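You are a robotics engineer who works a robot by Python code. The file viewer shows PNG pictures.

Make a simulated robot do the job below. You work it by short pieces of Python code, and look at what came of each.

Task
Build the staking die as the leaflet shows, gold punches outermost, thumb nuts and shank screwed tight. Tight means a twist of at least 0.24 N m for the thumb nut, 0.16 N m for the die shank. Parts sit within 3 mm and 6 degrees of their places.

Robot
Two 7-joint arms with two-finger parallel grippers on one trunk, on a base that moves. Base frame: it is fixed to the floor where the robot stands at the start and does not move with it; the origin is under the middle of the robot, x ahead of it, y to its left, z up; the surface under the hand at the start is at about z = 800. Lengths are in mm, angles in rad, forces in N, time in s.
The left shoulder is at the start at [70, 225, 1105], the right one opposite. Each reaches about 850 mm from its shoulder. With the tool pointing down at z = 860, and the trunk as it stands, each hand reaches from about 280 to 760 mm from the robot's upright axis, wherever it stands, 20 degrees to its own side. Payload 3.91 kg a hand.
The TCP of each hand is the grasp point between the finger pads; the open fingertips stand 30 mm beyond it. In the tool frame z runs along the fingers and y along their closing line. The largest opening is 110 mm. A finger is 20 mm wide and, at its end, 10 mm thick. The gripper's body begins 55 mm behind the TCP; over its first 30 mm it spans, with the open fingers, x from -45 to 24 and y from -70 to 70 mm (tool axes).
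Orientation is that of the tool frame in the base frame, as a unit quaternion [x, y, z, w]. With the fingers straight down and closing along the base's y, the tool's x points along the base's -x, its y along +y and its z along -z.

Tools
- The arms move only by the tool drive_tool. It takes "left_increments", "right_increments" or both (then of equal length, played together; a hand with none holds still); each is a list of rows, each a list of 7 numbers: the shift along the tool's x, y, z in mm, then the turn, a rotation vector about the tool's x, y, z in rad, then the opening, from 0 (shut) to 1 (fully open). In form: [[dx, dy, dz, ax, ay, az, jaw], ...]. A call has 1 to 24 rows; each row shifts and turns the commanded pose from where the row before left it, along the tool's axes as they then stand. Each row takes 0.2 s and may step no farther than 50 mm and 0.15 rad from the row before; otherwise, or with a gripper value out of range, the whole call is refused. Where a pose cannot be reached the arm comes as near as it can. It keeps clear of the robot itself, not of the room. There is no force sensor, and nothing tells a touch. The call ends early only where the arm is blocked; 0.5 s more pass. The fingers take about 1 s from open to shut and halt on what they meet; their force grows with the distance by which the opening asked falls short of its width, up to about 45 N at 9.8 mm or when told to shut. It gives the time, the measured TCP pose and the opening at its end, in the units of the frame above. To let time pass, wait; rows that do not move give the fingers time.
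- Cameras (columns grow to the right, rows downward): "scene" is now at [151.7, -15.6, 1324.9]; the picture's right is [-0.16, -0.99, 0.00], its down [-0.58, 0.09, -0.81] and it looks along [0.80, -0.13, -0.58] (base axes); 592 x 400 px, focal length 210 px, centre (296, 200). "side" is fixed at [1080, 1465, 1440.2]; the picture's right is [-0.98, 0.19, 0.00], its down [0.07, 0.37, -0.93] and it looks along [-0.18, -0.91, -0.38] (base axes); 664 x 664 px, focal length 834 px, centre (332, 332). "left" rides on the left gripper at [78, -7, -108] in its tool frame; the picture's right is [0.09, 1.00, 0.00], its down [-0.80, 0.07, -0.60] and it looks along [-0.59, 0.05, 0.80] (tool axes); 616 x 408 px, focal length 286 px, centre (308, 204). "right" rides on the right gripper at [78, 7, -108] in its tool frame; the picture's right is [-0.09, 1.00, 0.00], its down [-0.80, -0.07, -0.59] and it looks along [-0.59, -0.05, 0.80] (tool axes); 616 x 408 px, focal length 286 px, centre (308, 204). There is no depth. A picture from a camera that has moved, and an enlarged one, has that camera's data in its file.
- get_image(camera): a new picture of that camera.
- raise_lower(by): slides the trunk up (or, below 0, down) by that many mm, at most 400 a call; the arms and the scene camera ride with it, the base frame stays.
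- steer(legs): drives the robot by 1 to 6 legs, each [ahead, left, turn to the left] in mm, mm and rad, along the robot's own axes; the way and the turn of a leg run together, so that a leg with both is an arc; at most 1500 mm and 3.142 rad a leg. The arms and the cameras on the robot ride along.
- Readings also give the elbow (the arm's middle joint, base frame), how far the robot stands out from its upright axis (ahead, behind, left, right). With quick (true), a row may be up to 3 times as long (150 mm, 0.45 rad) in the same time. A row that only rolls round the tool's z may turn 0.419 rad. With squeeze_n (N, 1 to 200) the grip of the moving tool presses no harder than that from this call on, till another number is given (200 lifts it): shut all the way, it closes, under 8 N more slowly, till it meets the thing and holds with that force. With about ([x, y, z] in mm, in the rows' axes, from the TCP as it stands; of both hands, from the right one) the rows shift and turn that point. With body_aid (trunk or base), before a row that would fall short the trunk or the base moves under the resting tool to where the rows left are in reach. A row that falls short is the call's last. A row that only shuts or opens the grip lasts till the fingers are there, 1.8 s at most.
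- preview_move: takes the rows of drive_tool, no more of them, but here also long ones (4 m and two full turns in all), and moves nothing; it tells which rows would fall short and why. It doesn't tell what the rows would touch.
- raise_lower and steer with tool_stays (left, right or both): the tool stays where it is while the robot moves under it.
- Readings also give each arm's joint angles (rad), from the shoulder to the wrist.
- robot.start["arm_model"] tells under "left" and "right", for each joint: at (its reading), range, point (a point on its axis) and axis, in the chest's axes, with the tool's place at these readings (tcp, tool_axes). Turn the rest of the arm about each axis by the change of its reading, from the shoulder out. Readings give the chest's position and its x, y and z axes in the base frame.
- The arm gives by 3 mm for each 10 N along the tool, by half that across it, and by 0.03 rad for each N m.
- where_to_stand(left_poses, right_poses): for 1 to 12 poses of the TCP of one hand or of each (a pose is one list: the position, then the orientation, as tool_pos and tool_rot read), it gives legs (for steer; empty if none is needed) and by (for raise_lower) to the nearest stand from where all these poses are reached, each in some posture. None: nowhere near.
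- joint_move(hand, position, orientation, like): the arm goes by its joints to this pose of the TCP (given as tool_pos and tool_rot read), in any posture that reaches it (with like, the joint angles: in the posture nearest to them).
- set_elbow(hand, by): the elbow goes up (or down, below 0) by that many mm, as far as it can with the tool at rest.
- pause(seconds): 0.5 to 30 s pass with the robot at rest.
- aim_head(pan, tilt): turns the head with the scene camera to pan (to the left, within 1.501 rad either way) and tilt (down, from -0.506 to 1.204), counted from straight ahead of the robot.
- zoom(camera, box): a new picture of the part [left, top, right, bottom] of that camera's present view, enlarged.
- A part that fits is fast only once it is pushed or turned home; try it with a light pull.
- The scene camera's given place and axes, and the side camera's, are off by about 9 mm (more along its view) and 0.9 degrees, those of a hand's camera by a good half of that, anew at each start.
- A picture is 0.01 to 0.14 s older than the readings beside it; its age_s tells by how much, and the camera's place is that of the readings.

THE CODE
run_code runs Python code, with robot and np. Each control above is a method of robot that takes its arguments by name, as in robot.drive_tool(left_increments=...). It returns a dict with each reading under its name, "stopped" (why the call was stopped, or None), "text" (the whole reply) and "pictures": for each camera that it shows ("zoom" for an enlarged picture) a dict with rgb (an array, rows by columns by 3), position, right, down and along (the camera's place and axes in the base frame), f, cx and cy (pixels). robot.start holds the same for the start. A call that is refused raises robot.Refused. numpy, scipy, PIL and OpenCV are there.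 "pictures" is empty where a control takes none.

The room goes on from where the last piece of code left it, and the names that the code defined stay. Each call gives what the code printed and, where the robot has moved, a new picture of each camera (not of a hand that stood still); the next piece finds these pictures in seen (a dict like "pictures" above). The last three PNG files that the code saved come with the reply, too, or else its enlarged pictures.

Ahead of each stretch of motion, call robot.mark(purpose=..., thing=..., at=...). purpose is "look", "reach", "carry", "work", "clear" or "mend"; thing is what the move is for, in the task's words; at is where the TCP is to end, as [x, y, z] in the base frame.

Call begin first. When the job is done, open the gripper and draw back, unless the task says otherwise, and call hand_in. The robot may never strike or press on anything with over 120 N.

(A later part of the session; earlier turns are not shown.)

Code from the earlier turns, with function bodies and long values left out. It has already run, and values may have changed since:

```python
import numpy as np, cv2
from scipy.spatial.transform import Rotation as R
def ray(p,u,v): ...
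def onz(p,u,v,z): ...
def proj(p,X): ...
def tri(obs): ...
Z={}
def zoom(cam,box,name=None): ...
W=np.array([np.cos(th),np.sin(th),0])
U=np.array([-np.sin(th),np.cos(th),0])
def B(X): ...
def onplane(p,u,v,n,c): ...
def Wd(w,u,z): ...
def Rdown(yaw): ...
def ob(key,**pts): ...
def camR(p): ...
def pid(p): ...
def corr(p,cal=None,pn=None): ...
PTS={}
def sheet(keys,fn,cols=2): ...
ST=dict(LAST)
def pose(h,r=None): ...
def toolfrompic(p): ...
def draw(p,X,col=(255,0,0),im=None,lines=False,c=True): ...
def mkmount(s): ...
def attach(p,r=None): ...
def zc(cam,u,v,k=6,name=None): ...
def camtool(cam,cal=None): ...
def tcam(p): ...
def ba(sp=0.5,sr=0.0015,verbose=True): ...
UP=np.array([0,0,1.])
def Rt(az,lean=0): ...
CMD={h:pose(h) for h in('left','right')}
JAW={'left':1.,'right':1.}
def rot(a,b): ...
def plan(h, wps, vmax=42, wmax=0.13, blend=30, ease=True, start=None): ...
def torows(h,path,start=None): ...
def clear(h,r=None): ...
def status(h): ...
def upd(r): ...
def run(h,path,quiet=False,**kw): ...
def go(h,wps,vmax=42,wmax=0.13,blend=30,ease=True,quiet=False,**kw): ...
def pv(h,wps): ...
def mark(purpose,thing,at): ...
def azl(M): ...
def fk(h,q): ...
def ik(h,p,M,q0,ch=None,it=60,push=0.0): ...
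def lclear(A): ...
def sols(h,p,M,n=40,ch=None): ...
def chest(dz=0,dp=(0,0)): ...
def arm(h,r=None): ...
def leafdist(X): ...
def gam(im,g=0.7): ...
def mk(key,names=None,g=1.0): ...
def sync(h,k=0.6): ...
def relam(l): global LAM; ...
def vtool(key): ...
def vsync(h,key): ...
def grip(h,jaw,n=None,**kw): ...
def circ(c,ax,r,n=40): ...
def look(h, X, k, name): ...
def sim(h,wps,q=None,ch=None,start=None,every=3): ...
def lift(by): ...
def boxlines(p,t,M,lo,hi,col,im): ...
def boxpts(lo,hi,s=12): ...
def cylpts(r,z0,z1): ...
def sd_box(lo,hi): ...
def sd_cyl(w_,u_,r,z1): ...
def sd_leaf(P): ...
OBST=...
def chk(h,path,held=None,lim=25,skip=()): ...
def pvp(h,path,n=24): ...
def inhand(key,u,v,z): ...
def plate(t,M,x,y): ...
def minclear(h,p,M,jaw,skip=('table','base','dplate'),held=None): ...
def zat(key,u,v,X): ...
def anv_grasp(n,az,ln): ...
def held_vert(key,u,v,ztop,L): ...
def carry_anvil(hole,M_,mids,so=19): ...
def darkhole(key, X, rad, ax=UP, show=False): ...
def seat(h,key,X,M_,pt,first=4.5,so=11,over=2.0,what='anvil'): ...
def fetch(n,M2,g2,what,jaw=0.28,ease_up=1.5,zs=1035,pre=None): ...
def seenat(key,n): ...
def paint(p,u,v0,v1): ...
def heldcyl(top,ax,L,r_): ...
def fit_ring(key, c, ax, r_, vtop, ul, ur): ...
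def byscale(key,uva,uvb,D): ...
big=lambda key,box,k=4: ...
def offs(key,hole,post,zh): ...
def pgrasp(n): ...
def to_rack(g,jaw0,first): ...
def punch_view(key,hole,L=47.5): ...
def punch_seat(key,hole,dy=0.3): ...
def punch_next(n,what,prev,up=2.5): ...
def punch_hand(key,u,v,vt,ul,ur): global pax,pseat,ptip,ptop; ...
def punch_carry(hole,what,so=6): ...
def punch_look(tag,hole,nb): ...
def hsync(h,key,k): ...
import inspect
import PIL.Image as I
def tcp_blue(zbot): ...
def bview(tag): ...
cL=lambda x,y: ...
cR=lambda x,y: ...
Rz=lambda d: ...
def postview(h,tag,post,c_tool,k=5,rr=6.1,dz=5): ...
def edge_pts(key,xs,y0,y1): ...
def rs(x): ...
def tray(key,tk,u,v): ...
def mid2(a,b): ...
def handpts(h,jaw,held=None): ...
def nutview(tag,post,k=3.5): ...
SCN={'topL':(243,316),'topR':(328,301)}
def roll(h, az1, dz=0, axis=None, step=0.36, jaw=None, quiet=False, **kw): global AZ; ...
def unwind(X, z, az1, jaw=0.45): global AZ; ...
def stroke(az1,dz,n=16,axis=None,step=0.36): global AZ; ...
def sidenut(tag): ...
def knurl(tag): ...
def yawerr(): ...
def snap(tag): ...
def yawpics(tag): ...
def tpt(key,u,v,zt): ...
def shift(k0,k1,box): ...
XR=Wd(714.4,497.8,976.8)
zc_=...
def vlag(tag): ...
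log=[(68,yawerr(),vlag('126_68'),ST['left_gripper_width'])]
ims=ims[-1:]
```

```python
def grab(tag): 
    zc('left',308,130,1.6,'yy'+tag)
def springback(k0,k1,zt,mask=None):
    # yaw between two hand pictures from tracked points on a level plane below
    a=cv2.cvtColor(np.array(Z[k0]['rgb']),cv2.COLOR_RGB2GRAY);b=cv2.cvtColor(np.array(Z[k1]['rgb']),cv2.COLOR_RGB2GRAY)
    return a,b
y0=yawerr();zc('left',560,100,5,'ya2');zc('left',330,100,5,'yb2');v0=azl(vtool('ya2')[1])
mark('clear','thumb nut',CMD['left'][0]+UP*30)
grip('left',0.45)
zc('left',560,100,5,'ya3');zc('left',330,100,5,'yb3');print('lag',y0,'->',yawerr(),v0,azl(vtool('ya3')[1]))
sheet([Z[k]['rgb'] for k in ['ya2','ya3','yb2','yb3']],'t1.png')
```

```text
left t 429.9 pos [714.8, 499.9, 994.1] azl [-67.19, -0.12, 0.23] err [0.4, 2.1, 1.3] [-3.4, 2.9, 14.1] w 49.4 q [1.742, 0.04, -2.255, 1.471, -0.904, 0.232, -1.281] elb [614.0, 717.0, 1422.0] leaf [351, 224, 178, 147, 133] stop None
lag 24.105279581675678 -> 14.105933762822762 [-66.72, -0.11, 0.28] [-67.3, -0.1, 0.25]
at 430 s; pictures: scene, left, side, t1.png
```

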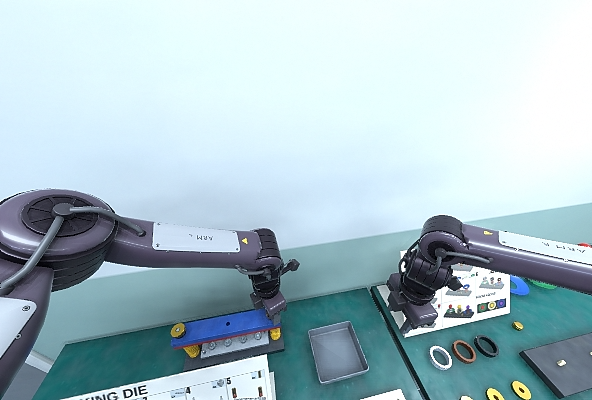

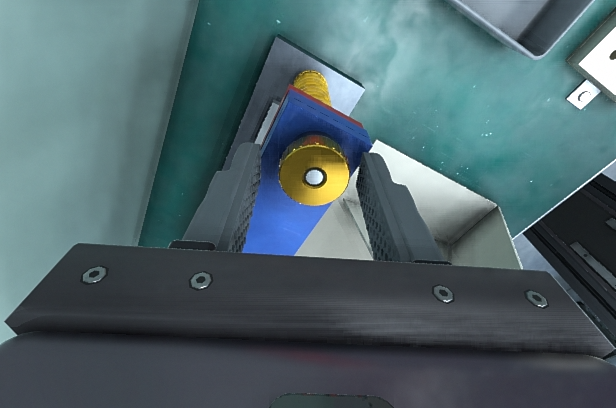

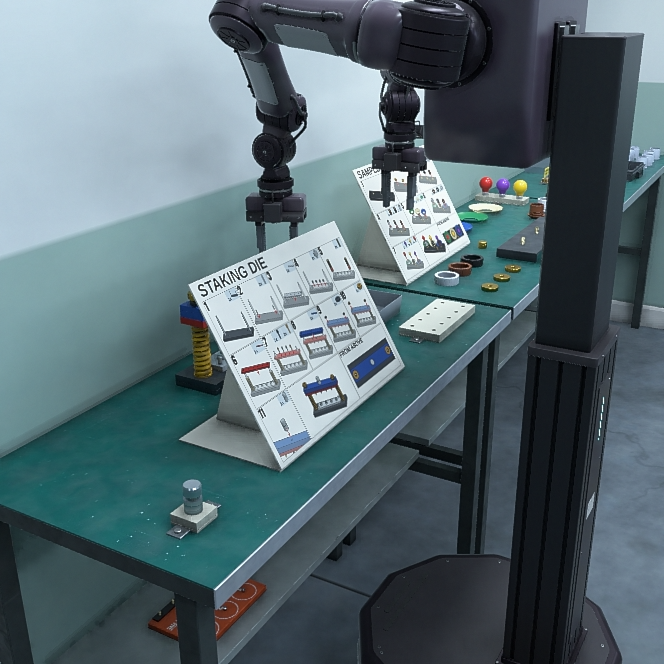

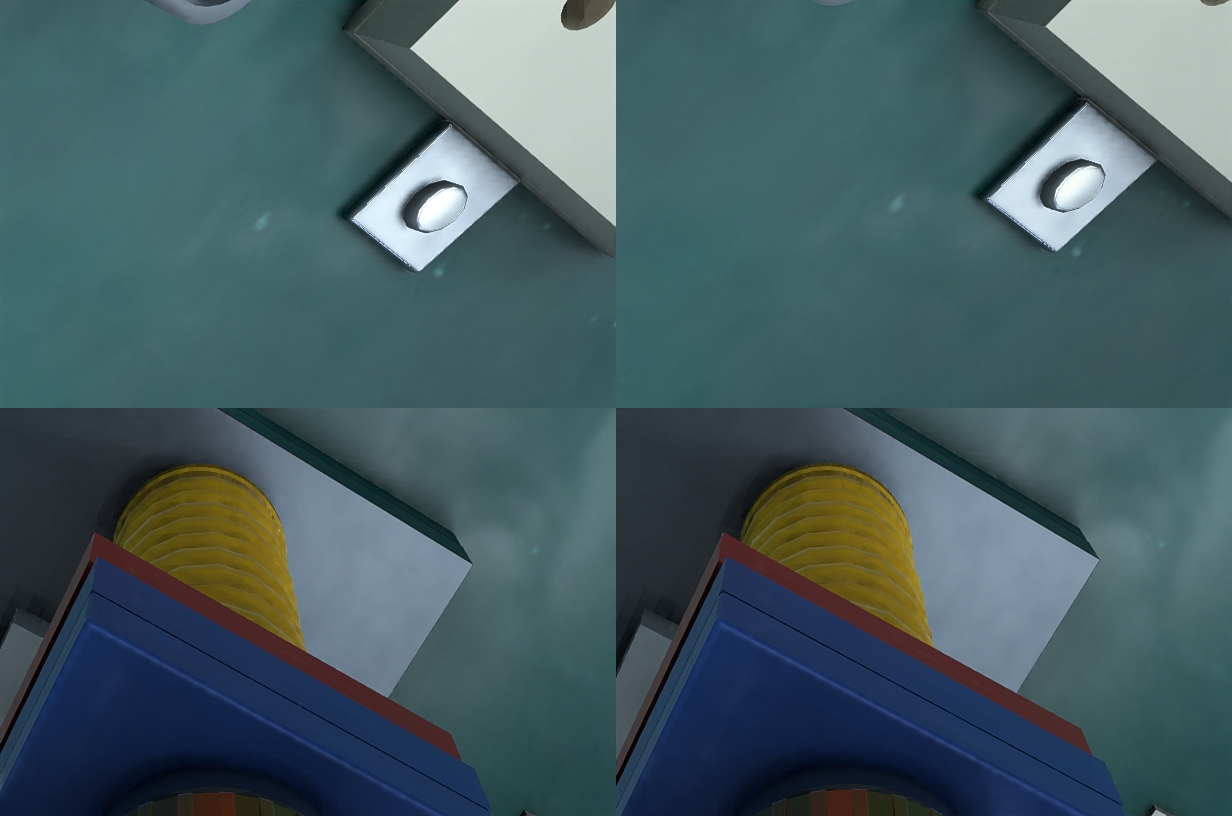

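```python
def tpw(key,u,v,z):
    t,M=vtool(key);o,d=ray(tcam(Z[key]),u,v);return o+d*((t[2]-z)-o[2])/d[2]
s1=shift('ya2','ya3',(340,120,525,275));s2=shift('yb2','yb3',(430,110,500,190));print(s1,s2)
a0=tpw('ya2',435,207,805)-tpw('yb2',472,155,821.4);a1=tpw('ya3',435+s1[0],207+s1[1],805)-tpw('yb3',472+s2[0],155+s2[1],821.4)
d=np.arctan2(a1[1],a1[0])-np.arctan2(a0[1],a0[0]);print('spring-back mrad',d*1000,'Nm',abs(d)/0.03)
# take out the yaw offset that the base move left in the command
c,Mc=CMD['left'];Mc=Rz(0.55)@Mc;CMD['left']=(c,Mc)
OBST['nutR']=sd_box((697,480,954),(732,515.5,978))
XL=PTS['topL'].copy();gl=XL.copy();gl[2]=993.5;M79=Rt(79,0)
wps=[(c+UP*28,Rt(-55,0),0.47),(Wd(708,560,1034),Rt(-20,0),0.47),(Wd(708,690,1034),Rt(40,0),0.47),(gl+UP*32,Rt(72,0),0.47),(gl+UP*14,M79,0.47),(gl,M79,0.47)]
path=plan('left',wps,wmax=0.145,blend=14,vmax=30);b=chk('left',path,lim=22)
if pvp('left',path) and not [k for k,v in b.items() if v[0]<2]:
    mark('reach','thumb nut',gl);run('left',path);AZ=79
    SCN['topL']=(178,330);nutview('129','topL')
```

```text
[ 21.18 -20.95] [10.05 -4.78]
spring-back mrad -14.7513811872384 Nm 0.49171270624128
near: {'fing-postR': (16.9, 0), 'fing-blue': (9.2, 19), 'fing-nutR': (2.4, 0), 'fing-nutL': (5.6, 18), 'fing-postL': (17.8, 19)} rows 20
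every row is in reach
left t 434.9 pos [716.2, 756.1, 992.1] azl [78.76, 0.18, -0.18] err [0.5, 2.2, -1.4] [-2.5, 3.7, -4.2] w 51.6 q [1.613, 0.848, -2.049, 1.677, -1.121, -0.017, 0.634] elb [528.0, 932.0, 1385.0] leaf [323, 235, 178, 146, 132] stop None
tool [716.75 756.09 993.11] [78.71, 0.18, -0.16] nut bottom - post top [  1.02   2.18 -15.61]
at 435 s; pictures: scene, left, side, t1.png
```

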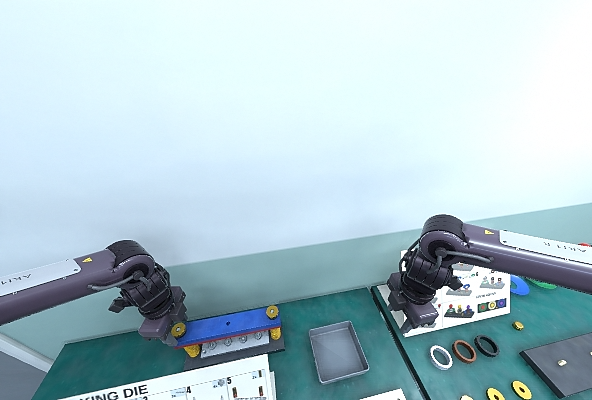

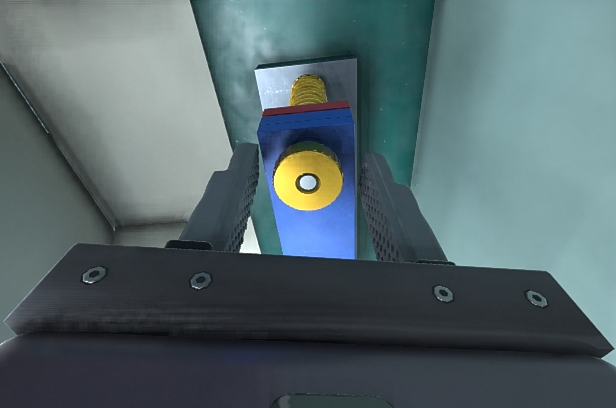

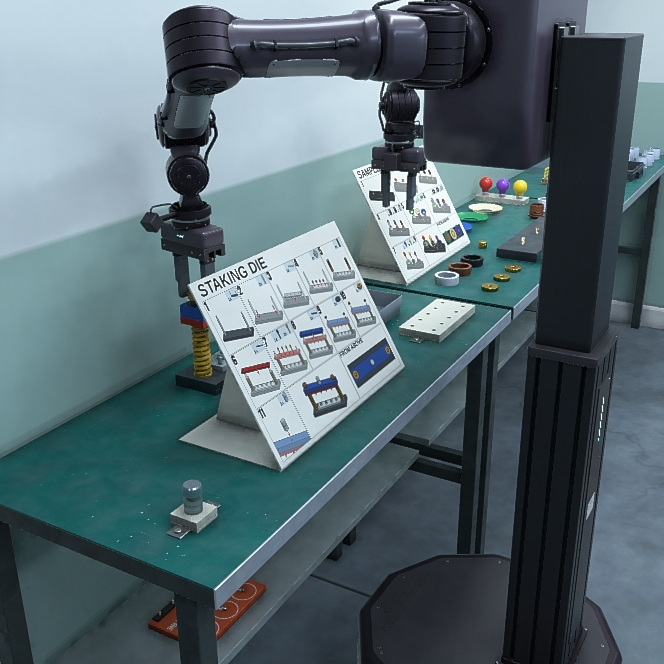

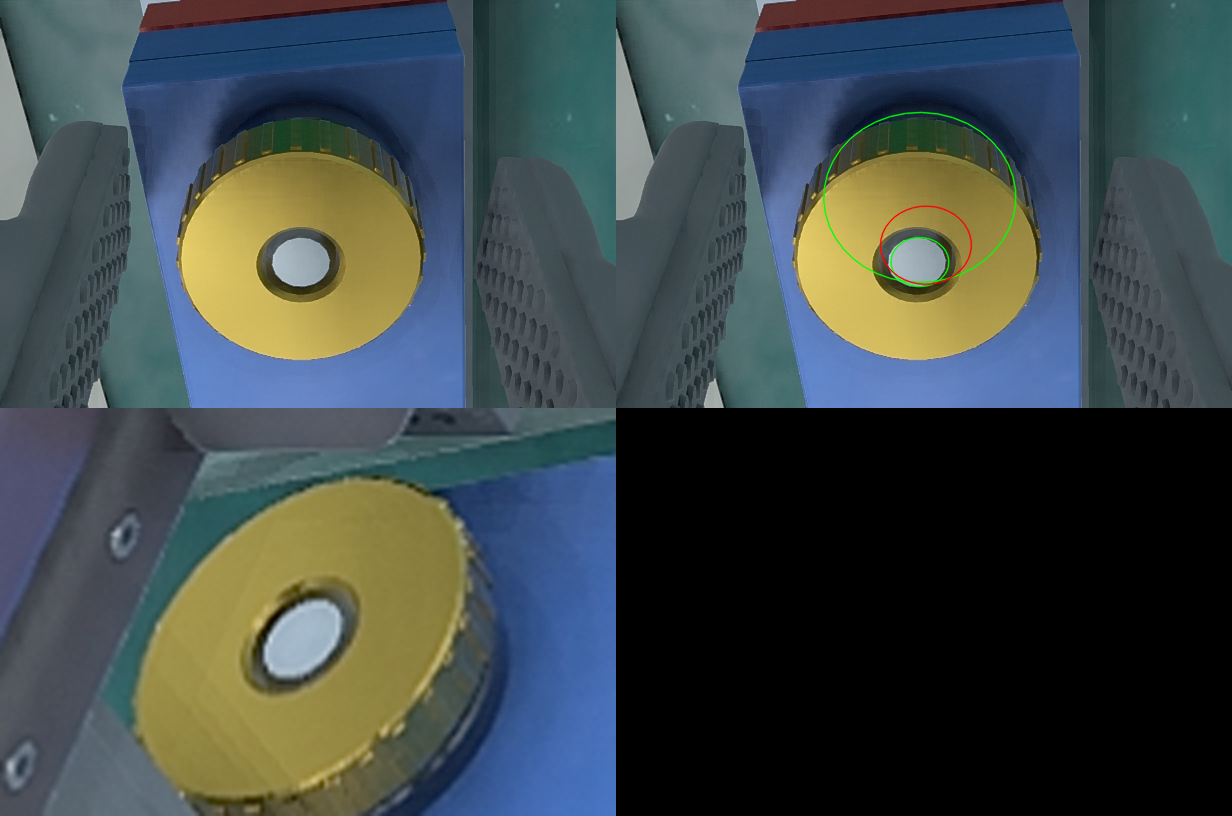

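```python
c,Mc=CMD['left'];c=c-W*0.9-U*1.7+UP*0.5
mark('work','thumb nut',c)
run('left',[(c,Mc,0.42),(c,Mc,0.0)],quiet=True,squeeze_n=40);grip('left',0.0)
log=[(79,yawerr(),vlag('130_79'),ST['left_gripper_width'])];ims=[gam(Z['k130_79']['rgb'],.7)[110:250]]
for a in (57,32,7,-18):
    roll('left',a,dz=-0.08,step=0.14,quiet=True)
    log.append((a,yawerr(),vlag('130_%d'%a),ST['left_gripper_width']));ims.append(gam(Z['k130_%d'%a]['rgb'],.7)[110:250])
    if log[-1][2]>log[0][2]+17 or log[-1][3]>32.55: break
print(np.round(log,1));status('left')
I.fromarray(np.vstack(ims)).save('t3.png')
nutview('131','topL')
```

```text
left t 436.5 pos [714.9, 752.9, 993.4] azl [78.87, 0.15, 0.07] err [0.1, 0.8, -0.6] [-2.7, -0.7, -2.3] w 32.2 q [1.613, 0.852, -2.047, 1.688, -1.121, -0.024, 0.641] elb [528.0, 932.0, 1385.0] leaf [323, 234, 176, 145, 131] stop None
[[79.  -2.3 -3.9 32.2]
 [57.  11.1 11.  32.2]
 [32.  14.4 15.1 32.3]]
left t 438.9 pos [715.0, 753.0, 993.4] azl [32.82, 0.23, 0.02] err [0.2, 0.9, -0.4] [-2.4, 3.2, 14.4] w 32.3 q [1.669, 0.817, -2.143, 1.682, -1.065, 0.016, -0.133] elb [534.0, 931.0, 1399.0] leaf [335, 234, 178, 146, 132] stop None
tool [715.27 752.87 993.13] [32.86, 0.29, -0.01] nut bottom - post top [ -0.52  -1.07 -15.59]
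at 439 s; pictures: scene, left, side, t3.png, t1.png
```

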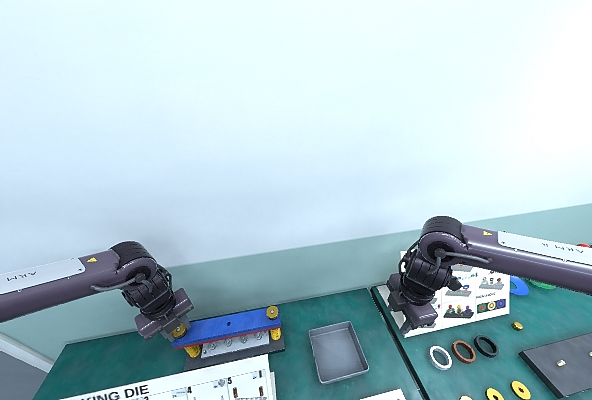

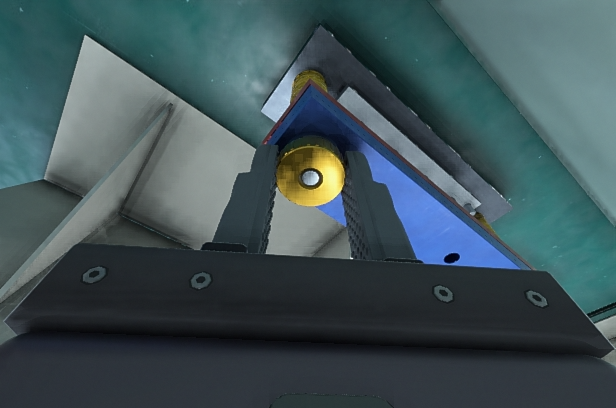

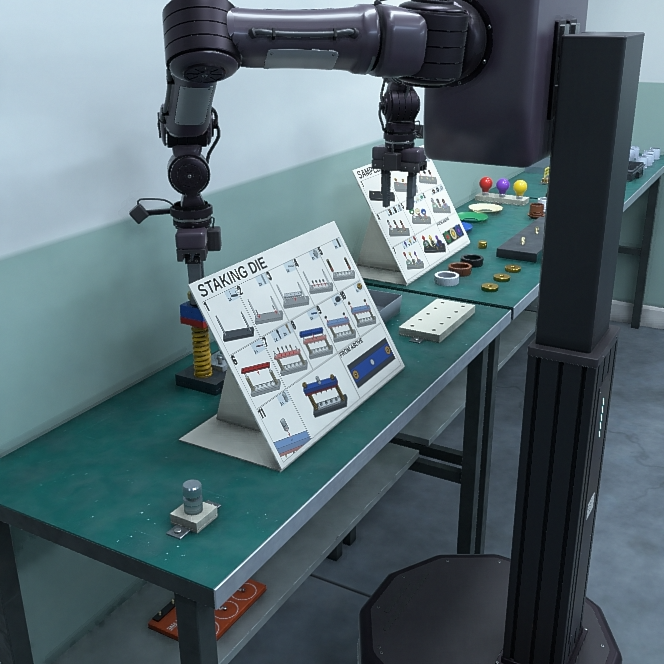

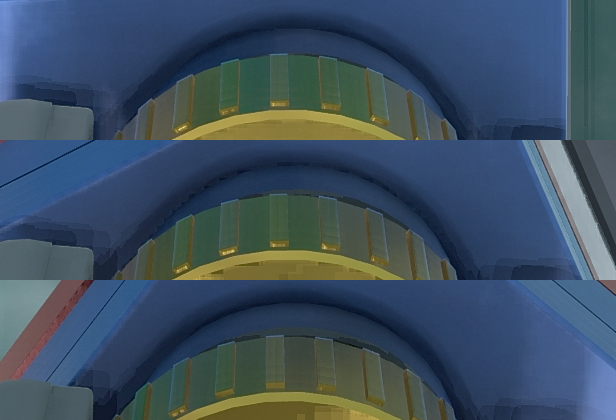

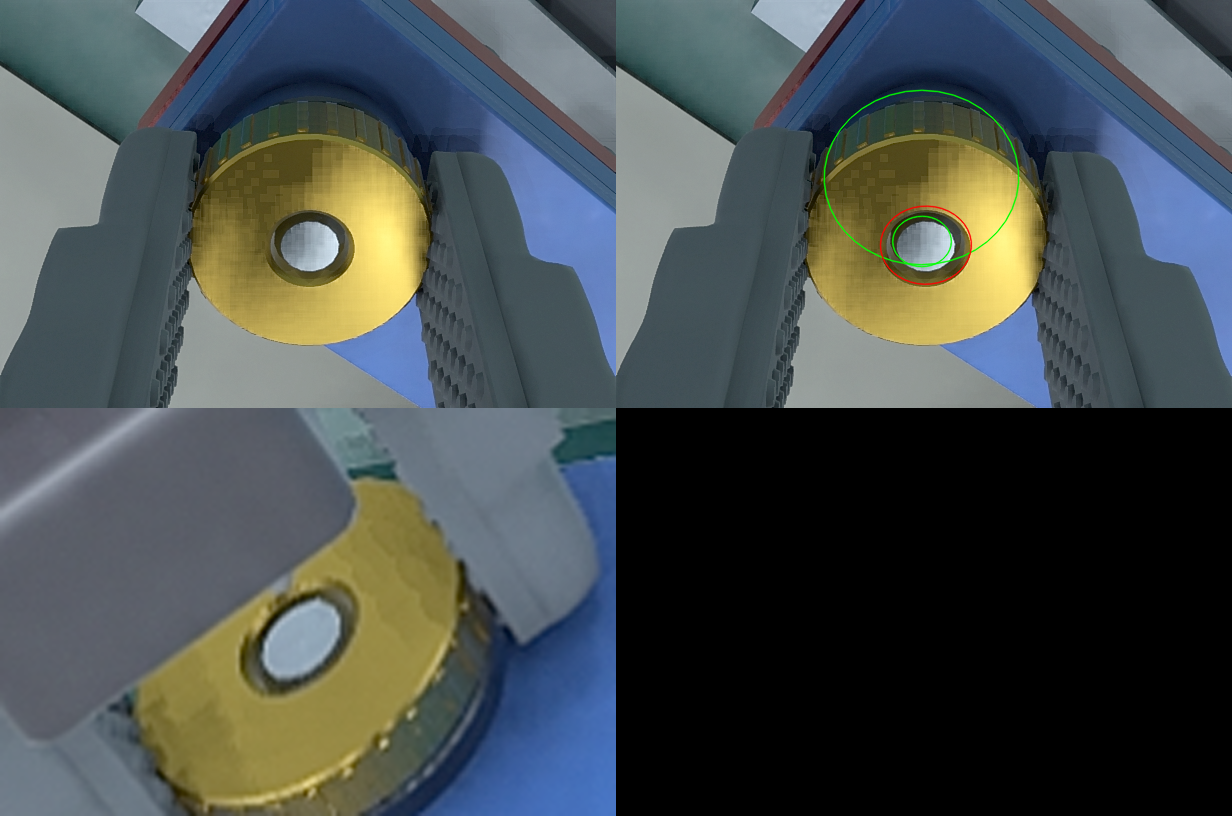

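```python
c,Mc=CMD['left'];MS=Rt(100,0)
gs=PTS['shank'].copy();gs[2]=855.0
wps=[(c+UP*30,Rt(38,0),0.45),(Wd(700,860,1038),Rt(55,0),0.45),(Wd(655,1020,1022),Rt(80,0),0.42),(gs+UP*100+W*35-U*3,MS,0.4),(gs+UP*42,MS,0.4)]
JAW['left']=0.45
path=plan('left',wps,wmax=0.14,blend=26);b=chk('left',path,lim=30);print(pvp('left',path))
q=sim('left',[w[:2] for w in wps]+[(gs,MS)],every=2)
JAW['left']=0.0
```

```text
near: {'fing-postL': (17.3, 0), 'fing-blue': (27.3, 0), 'fing-nutL': (3.6, 0), 'fing-shank': (14.4, 14)} rows 15
every row is in reach
True
[ 713.  764. 1020.] [38.94, 0.0] [ 1.7   0.87 -2.1   1.72 -1.14  0.02 -0.05] 0.0 [ 523.  941. 1404.] [344, 254, 194, 158, 130]
[ 703.  837. 1035.] [51.3, 0.0] [ 1.74  1.07 -2.09  1.72 -1.19  0.03 -0.03] 0.0 [ 477.  977. 1404.] [357, 262, 199, 159, 120]
[ 685.  914. 1033.] [63.38, 0.0] [ 1.72  1.24 -2.06  1.66 -1.22  0.02 -0.05] 0.0 [ 431. 1001. 1395.] [368, 253, 187, 144, 102]
[ 663.  990. 1025.] [75.33, 0.0] [ 1.66  1.37 -2.    1.54 -1.23  0.03 -0.08] 0.0 [ 395. 1014. 1386.] [378, 243, 177, 134, 96]
[ 614. 1039. 1004.] [85.46, 0.0] [ 1.53  1.52 -1.93  1.53 -1.17  0.01 -0.06] 0.0 [ 351. 1023. 1379.] [396, 228, 166, 129, 106]
[ 547. 1071.  974.] [94.41, 0.0] [ 1.33  1.67 -1.87  1.57 -1.03  0.02 -0.01] 0.0 [ 306. 1025. 1384.] [419, 220, 169, 144, 133]
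[ 490. 1093.  929.] [100.0, 0.0] [ 1.12  1.71 -1.9   1.55 -0.79  0.08  0.04] 0.0 [ 294. 1024. 1392.] [419, 217, 188, 174, 155]
[ 471. 1094.  855.] [100.0, 0.0] [ 0.87  1.54 -1.94  1.39 -0.51  0.14  0.12] 0.0 [ 335. 1023. 1363.] [394, 191, 179, 168, 156]
end [ 0.87  1.54 -1.94  1.39 -0.51  0.14  0.12] 0.0 [ 335. 1023. 1363.] [394, 191, 179, 168, 156]
at 439 s; pictures: scene, side
```

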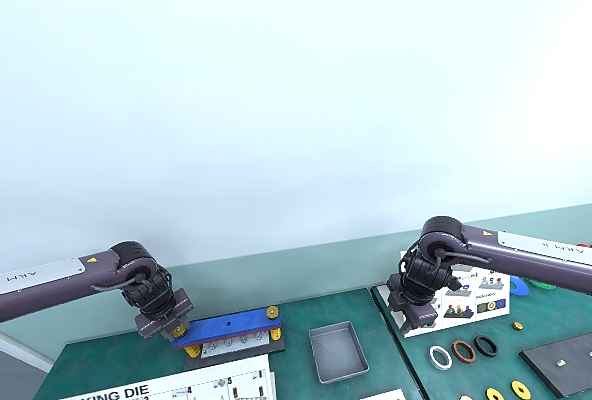

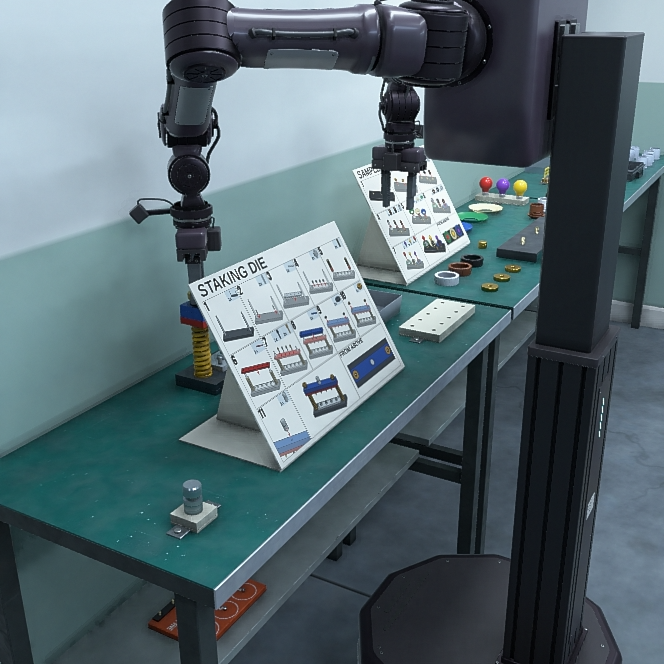

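```python
y0=yawerr()
mark('clear','thumb nut',c+UP*30);grip('left',0.45);print('lag',y0,'->',yawerr())
mark('reach','die shank',gs);run('left',path)
look('left',PTS['shank'],3,'sh132');i1=mk('sh132',['shank'],g=.8)
zc('scene',222,330,5,'s132');zc('side',192,490,5,'d132')
sheet([i1,Z['s132']['rgb'],Z['d132']['rgb']],'t1.png')
```

```text
left t 440.0 pos [716.0, 753.1, 993.7] azl [31.8, -0.02, 0.23] err [1.2, 1.0, -0.1] [-3.2, -2.4, -3.6] w 49.3 q [1.674, 0.82, -2.147, 1.691, -1.059, 0.01, -0.15] elb [531.0, 931.0, 1400.0] leaf [336, 234, 177, 146, 132] stop None
lag 14.391808301636802 -> -3.5537758689495114
left t 444.7 pos [472.3, 1095.8, 896.6] azl [99.87, -0.21, -0.14] err [1.5, 1.6, -0.4] [3.2, 3.1, -2.3] w 44.3 q [1.405, 1.686, -2.283, 1.491, -0.696, 0.077, 0.019] elb [294.0, 1025.0, 1380.0] leaf [421, 213, 193, 179, 158] stop None
sh132 {'shank': [307.6, 207.8]}
at 445 s; pictures: scene, left, side, t1.png
```

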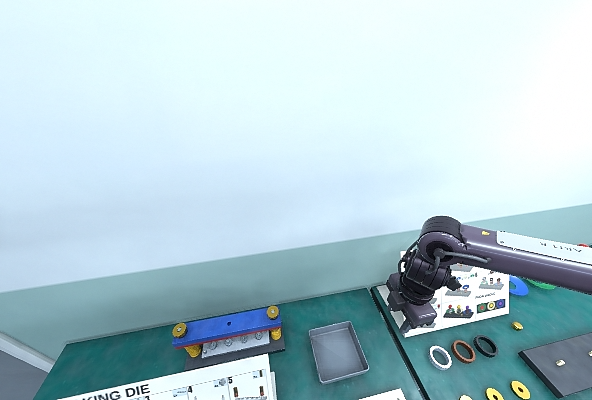

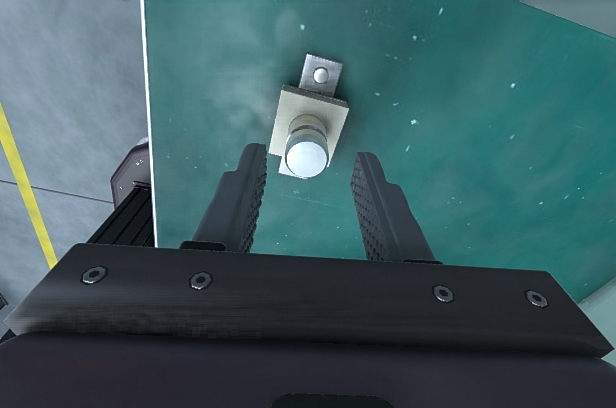

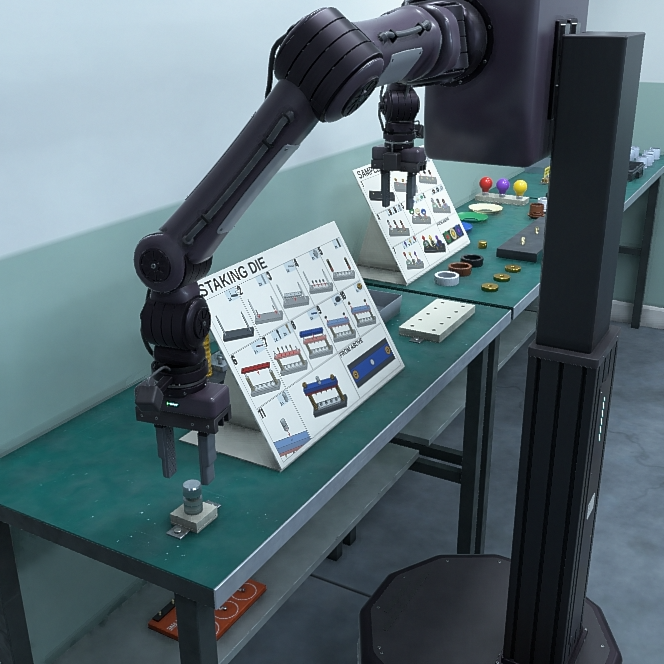

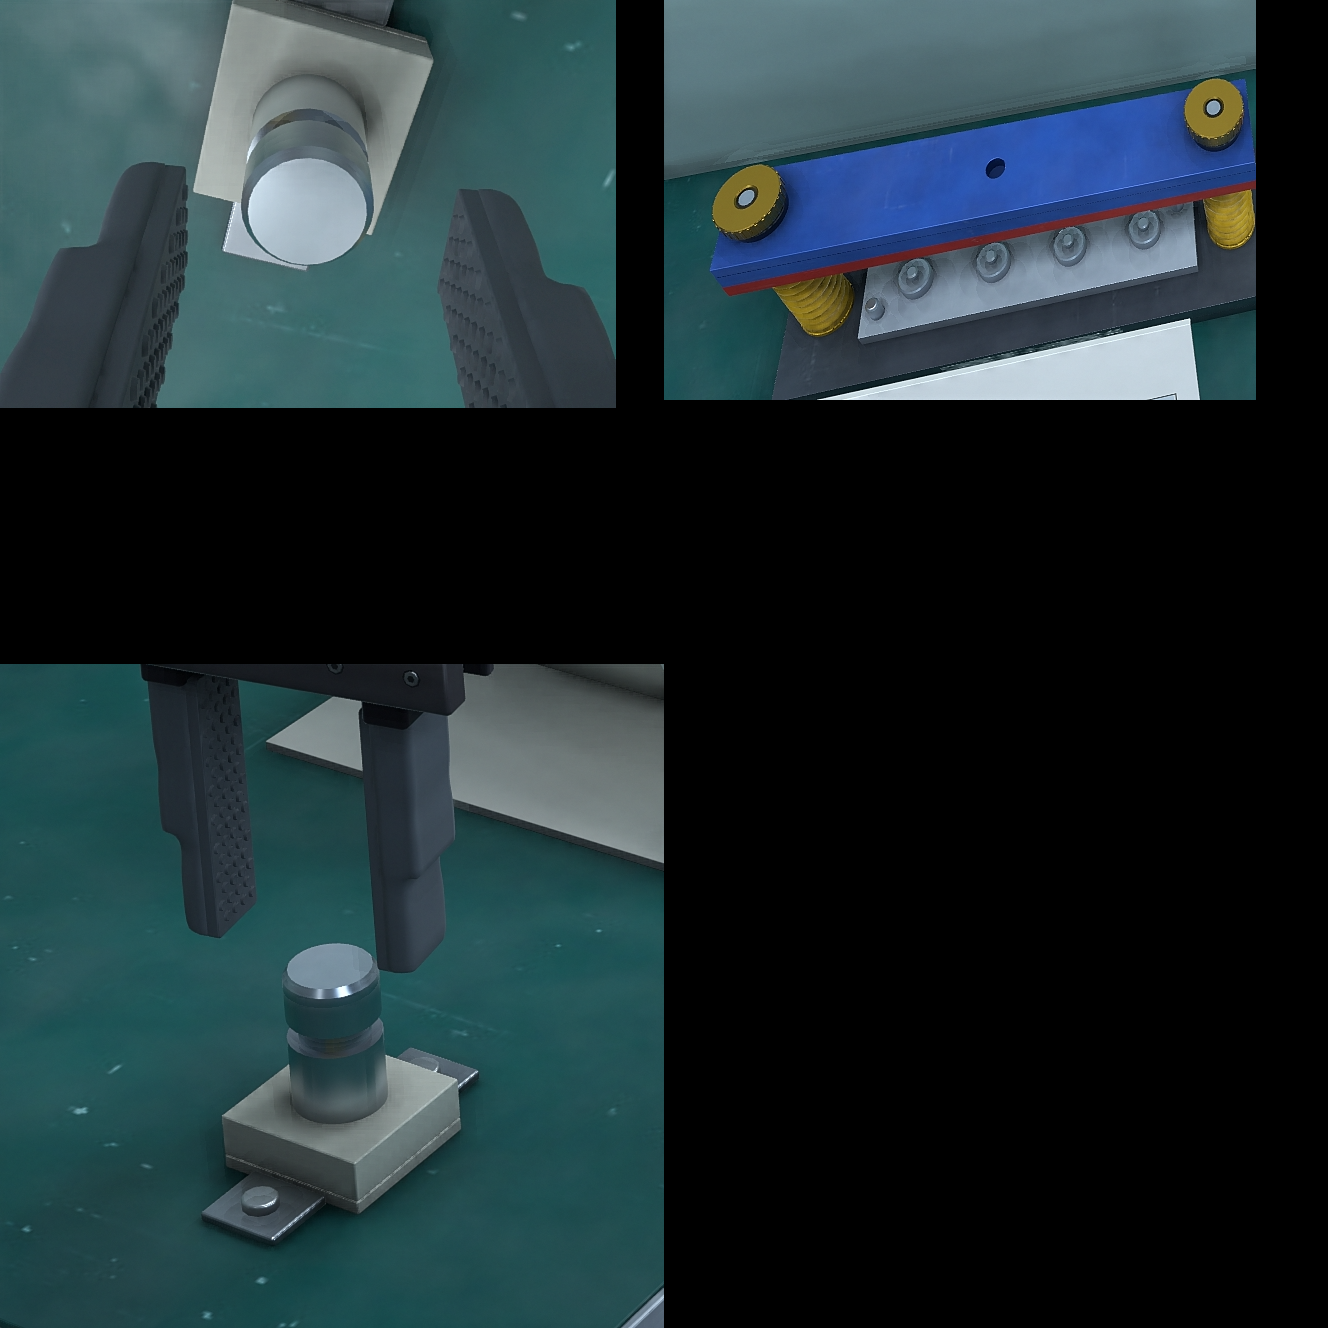

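```python
ob('sh132',shank=(307.5,211.5));ob('s132',hC=darkhole('s132',PTS['hC'],5.5),topL=(746.5-664,196.3),topR=(1213.5-664,107.5))
ba(verbose=['shank','hC','topL','topR'])
q=corr(Z['d132']);Xb=onz(q,357,548,800.3);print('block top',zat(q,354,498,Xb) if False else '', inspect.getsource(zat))
X=onz(corr(Z['sh132']),307.5,211.5,PTS['shank'][2]);print(B(X))
t,M=vtool('sh132');c,Mc=CMD['left'];CMD['left']=(c+0.5*(t-c),Mc)
gs=X.copy();gs[2]=855.5
p1=plan('left',[(gs+UP*14,MS,0.38)],vmax=14,ease=False);p2=plan('left',[(gs,MS,0.36)],vmax=7,start=p1[-1][:2])
p2=[(a,b,0.36) for a,b,_ in p2]
mark('reach','die shank',gs);run('left',p1+p2)
look('left',PTS['shank']-UP*12,2.6,'sh133');i1=mk('sh133',['shank'],g=.8);zc('side',192,495,6,'d133')
sheet([i1,Z['d133']['rgb']],'t1.png')
```

```text
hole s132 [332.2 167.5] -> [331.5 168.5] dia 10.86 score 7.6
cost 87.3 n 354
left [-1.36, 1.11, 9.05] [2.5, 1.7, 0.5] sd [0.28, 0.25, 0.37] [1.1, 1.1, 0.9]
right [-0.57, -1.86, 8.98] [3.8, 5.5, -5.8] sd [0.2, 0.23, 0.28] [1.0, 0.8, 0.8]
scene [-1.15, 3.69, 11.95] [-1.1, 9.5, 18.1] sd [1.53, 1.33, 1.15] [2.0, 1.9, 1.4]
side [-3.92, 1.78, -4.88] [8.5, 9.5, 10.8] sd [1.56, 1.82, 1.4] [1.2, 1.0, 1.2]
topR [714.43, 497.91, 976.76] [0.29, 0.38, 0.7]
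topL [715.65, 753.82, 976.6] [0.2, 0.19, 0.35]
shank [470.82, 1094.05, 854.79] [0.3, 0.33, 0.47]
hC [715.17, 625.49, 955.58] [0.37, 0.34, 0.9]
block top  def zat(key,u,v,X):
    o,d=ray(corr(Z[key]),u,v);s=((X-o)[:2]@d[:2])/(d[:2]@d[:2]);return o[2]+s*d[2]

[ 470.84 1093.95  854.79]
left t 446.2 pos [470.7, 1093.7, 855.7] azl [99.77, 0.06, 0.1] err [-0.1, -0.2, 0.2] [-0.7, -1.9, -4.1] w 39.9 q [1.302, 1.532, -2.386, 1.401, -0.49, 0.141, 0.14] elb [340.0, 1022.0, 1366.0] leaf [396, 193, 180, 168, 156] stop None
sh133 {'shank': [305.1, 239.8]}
at 446 s; pictures: scene, left, side, t1.png
```

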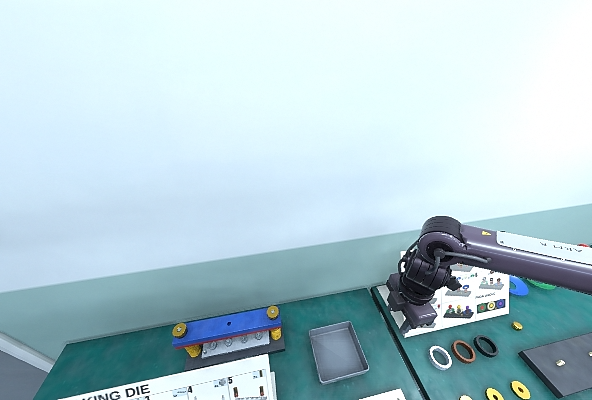

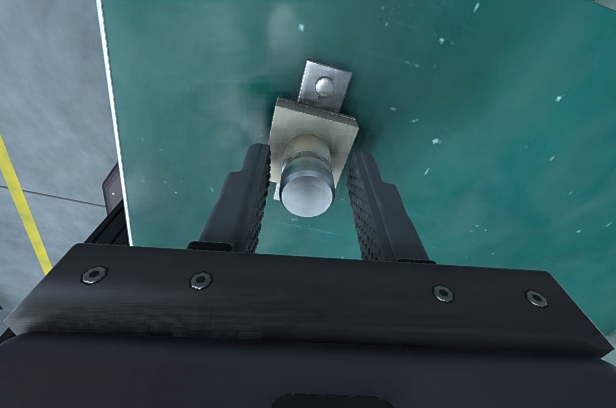

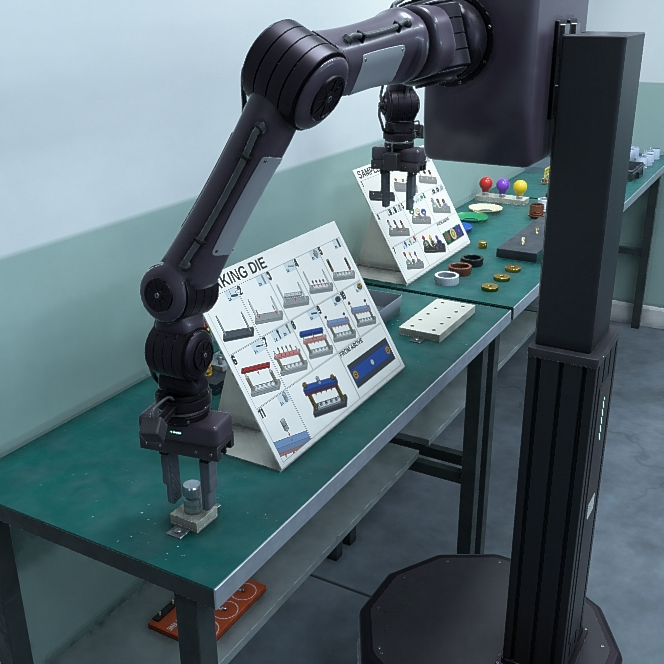

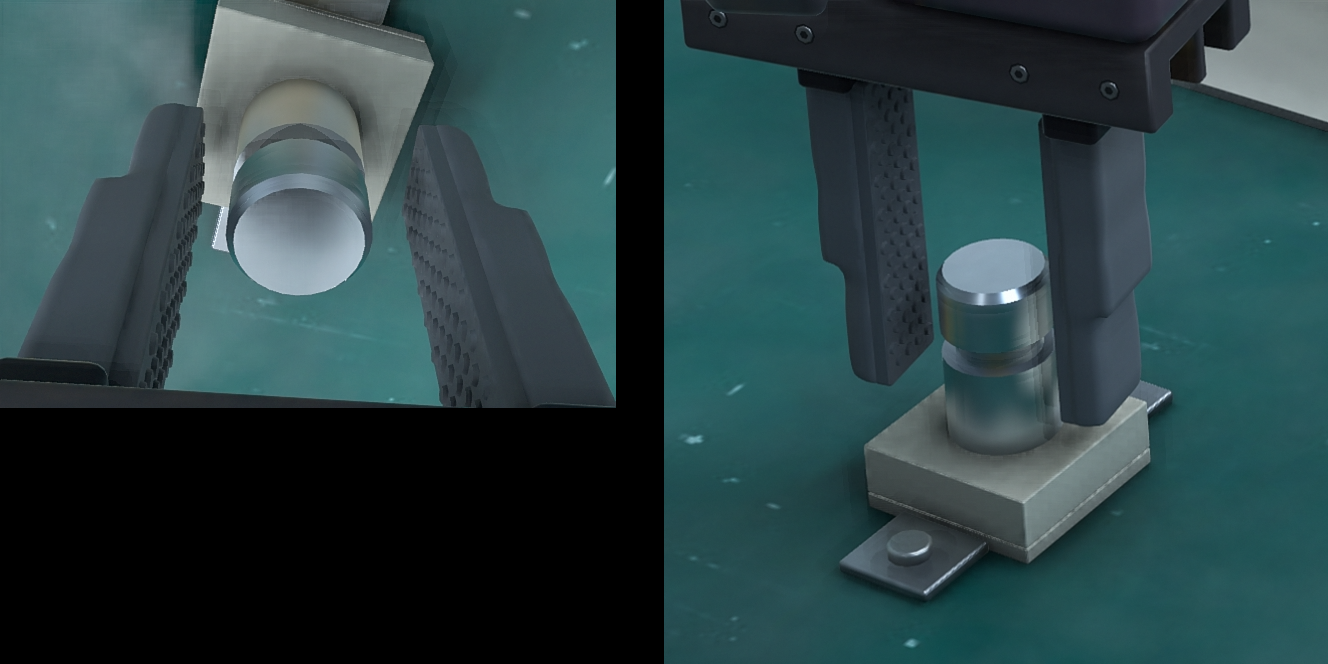

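```python
sc0=inhand('sh133',299.3,242.5,854.8);print(sc0)
q=corr(Z['d133']);Xb=onz(q,1028-664,563,800.3);print('block top',zat('d133',1024-664,503,Xb))
c,Mc=CMD['left'];t=c+Mc@np.array([sc0[0],sc0[1],0])*0.8
run('left',[(t,Mc,0.32),(t,Mc,0.0)],quiet=True,squeeze_n=35);grip('left',0.0)
look('left',PTS['shank']-UP*12,2.6,'sh134');i1=mk('sh134',['shank'],g=.8);zc('side',192,495,6,'d134')
sheet([i1,Z['d134']['rgb']],'t1.png')
```

```text
[-0.11 -1.57  1.17]
block top 815.5175004639643
left t 447.7 pos [471.9, 1092.8, 855.1] azl [99.77, 0.24, -0.27] err [2.3, -0.8, -0.4] [-5.0, 3.9, -4.1] w 24.6 q [1.3, 1.529, -2.386, 1.398, -0.494, 0.147, 0.141] elb [337.0, 1025.0, 1367.0] leaf [396, 192, 180, 168, 155] stop None
sh134 {'shank': [307.4, 244.0]}
at 448 s; pictures: scene, left, side, t1.png
```

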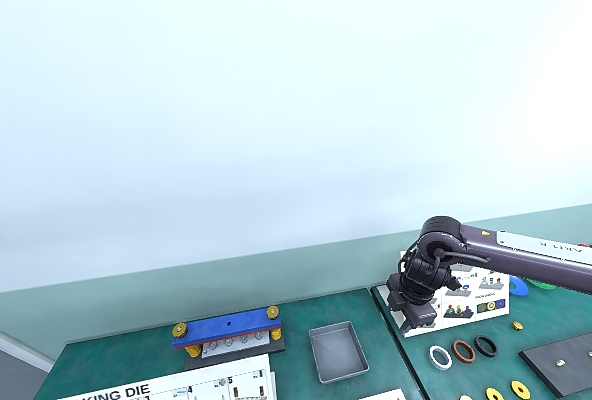

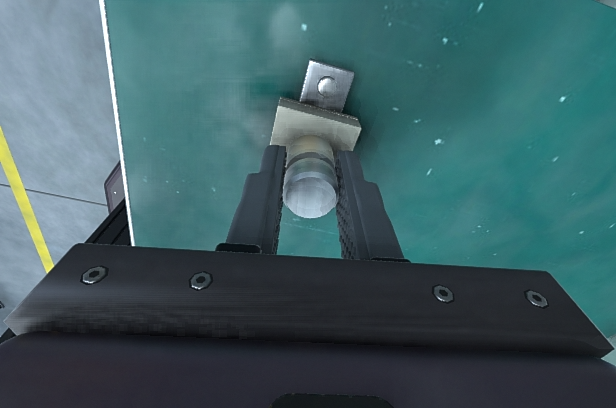

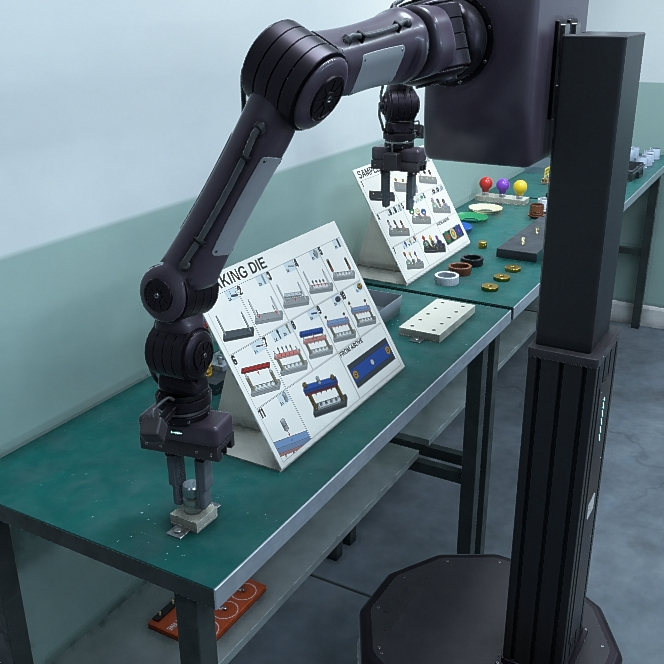

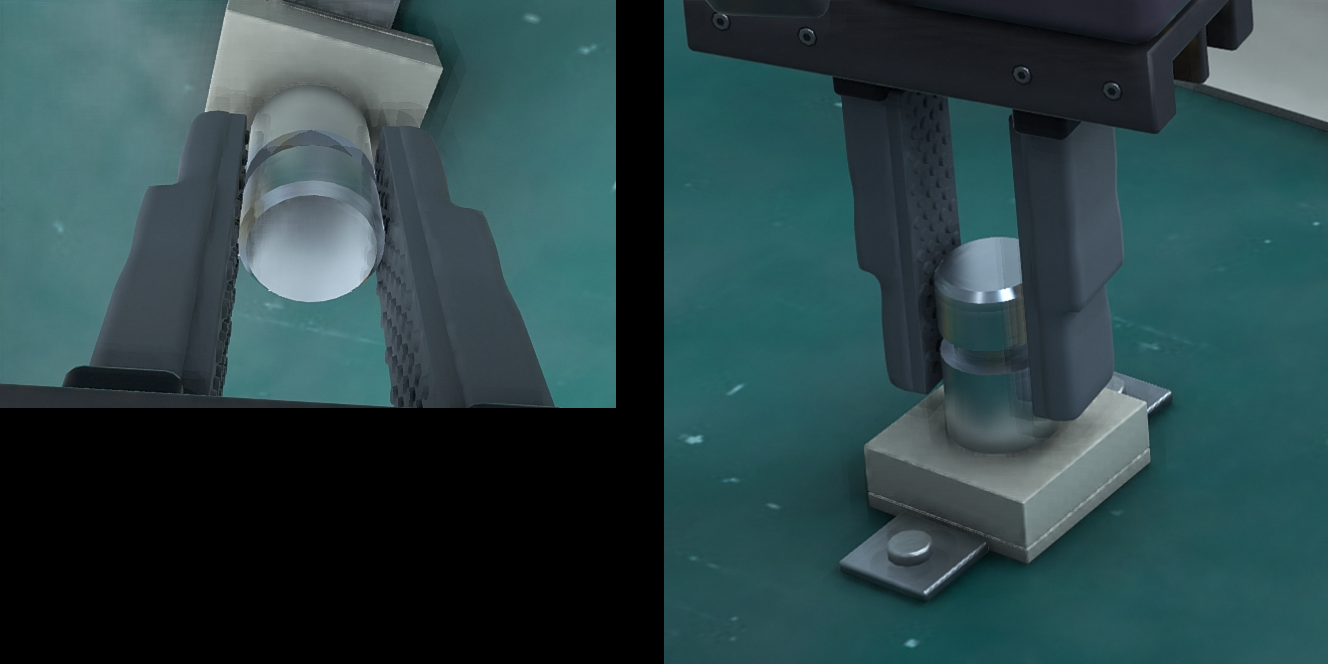

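```python
st=inhand('sh134',311.3,249.5,854.9);print(st)
t,M=vtool('sh134');c,Mc=CMD['left'];CMD['left']=(c,Mc)
d=(t-c)*0.5;d[2]=0
mark('carry','die shank',np.array([PTS['hC'][0],PTS['hC'][1],996]))
go('left',[(c+d+UP*4,Mc),(c+d+UP*34,Mc)],vmax=11,blend=2)
t,M=pose('left');look('left',t+M@np.array([0,0,20]),2.6,'sh135');zc('side',192,490,6,'d135')
sheet([gam(Z['sh135']['rgb'],.8),gam(Z['d135']['rgb'],.7)],'t1.png')
```

```text
[-0.22  0.02  0.62]
left t 449.1 pos [473.0, 1094.7, 889.4] azl [99.77, 0.24, -0.27] err [2.3, 1.1, -0.1] [-5.0, 3.9, -4.1] w 24.6 q [1.351, 1.644, -2.279, 1.47, -0.649, 0.101, 0.051] elb [305.0, 1025.0, 1379.0] leaf [420, 207, 189, 175, 157] stop None
at 449 s; pictures: scene, left, side, t1.png
```

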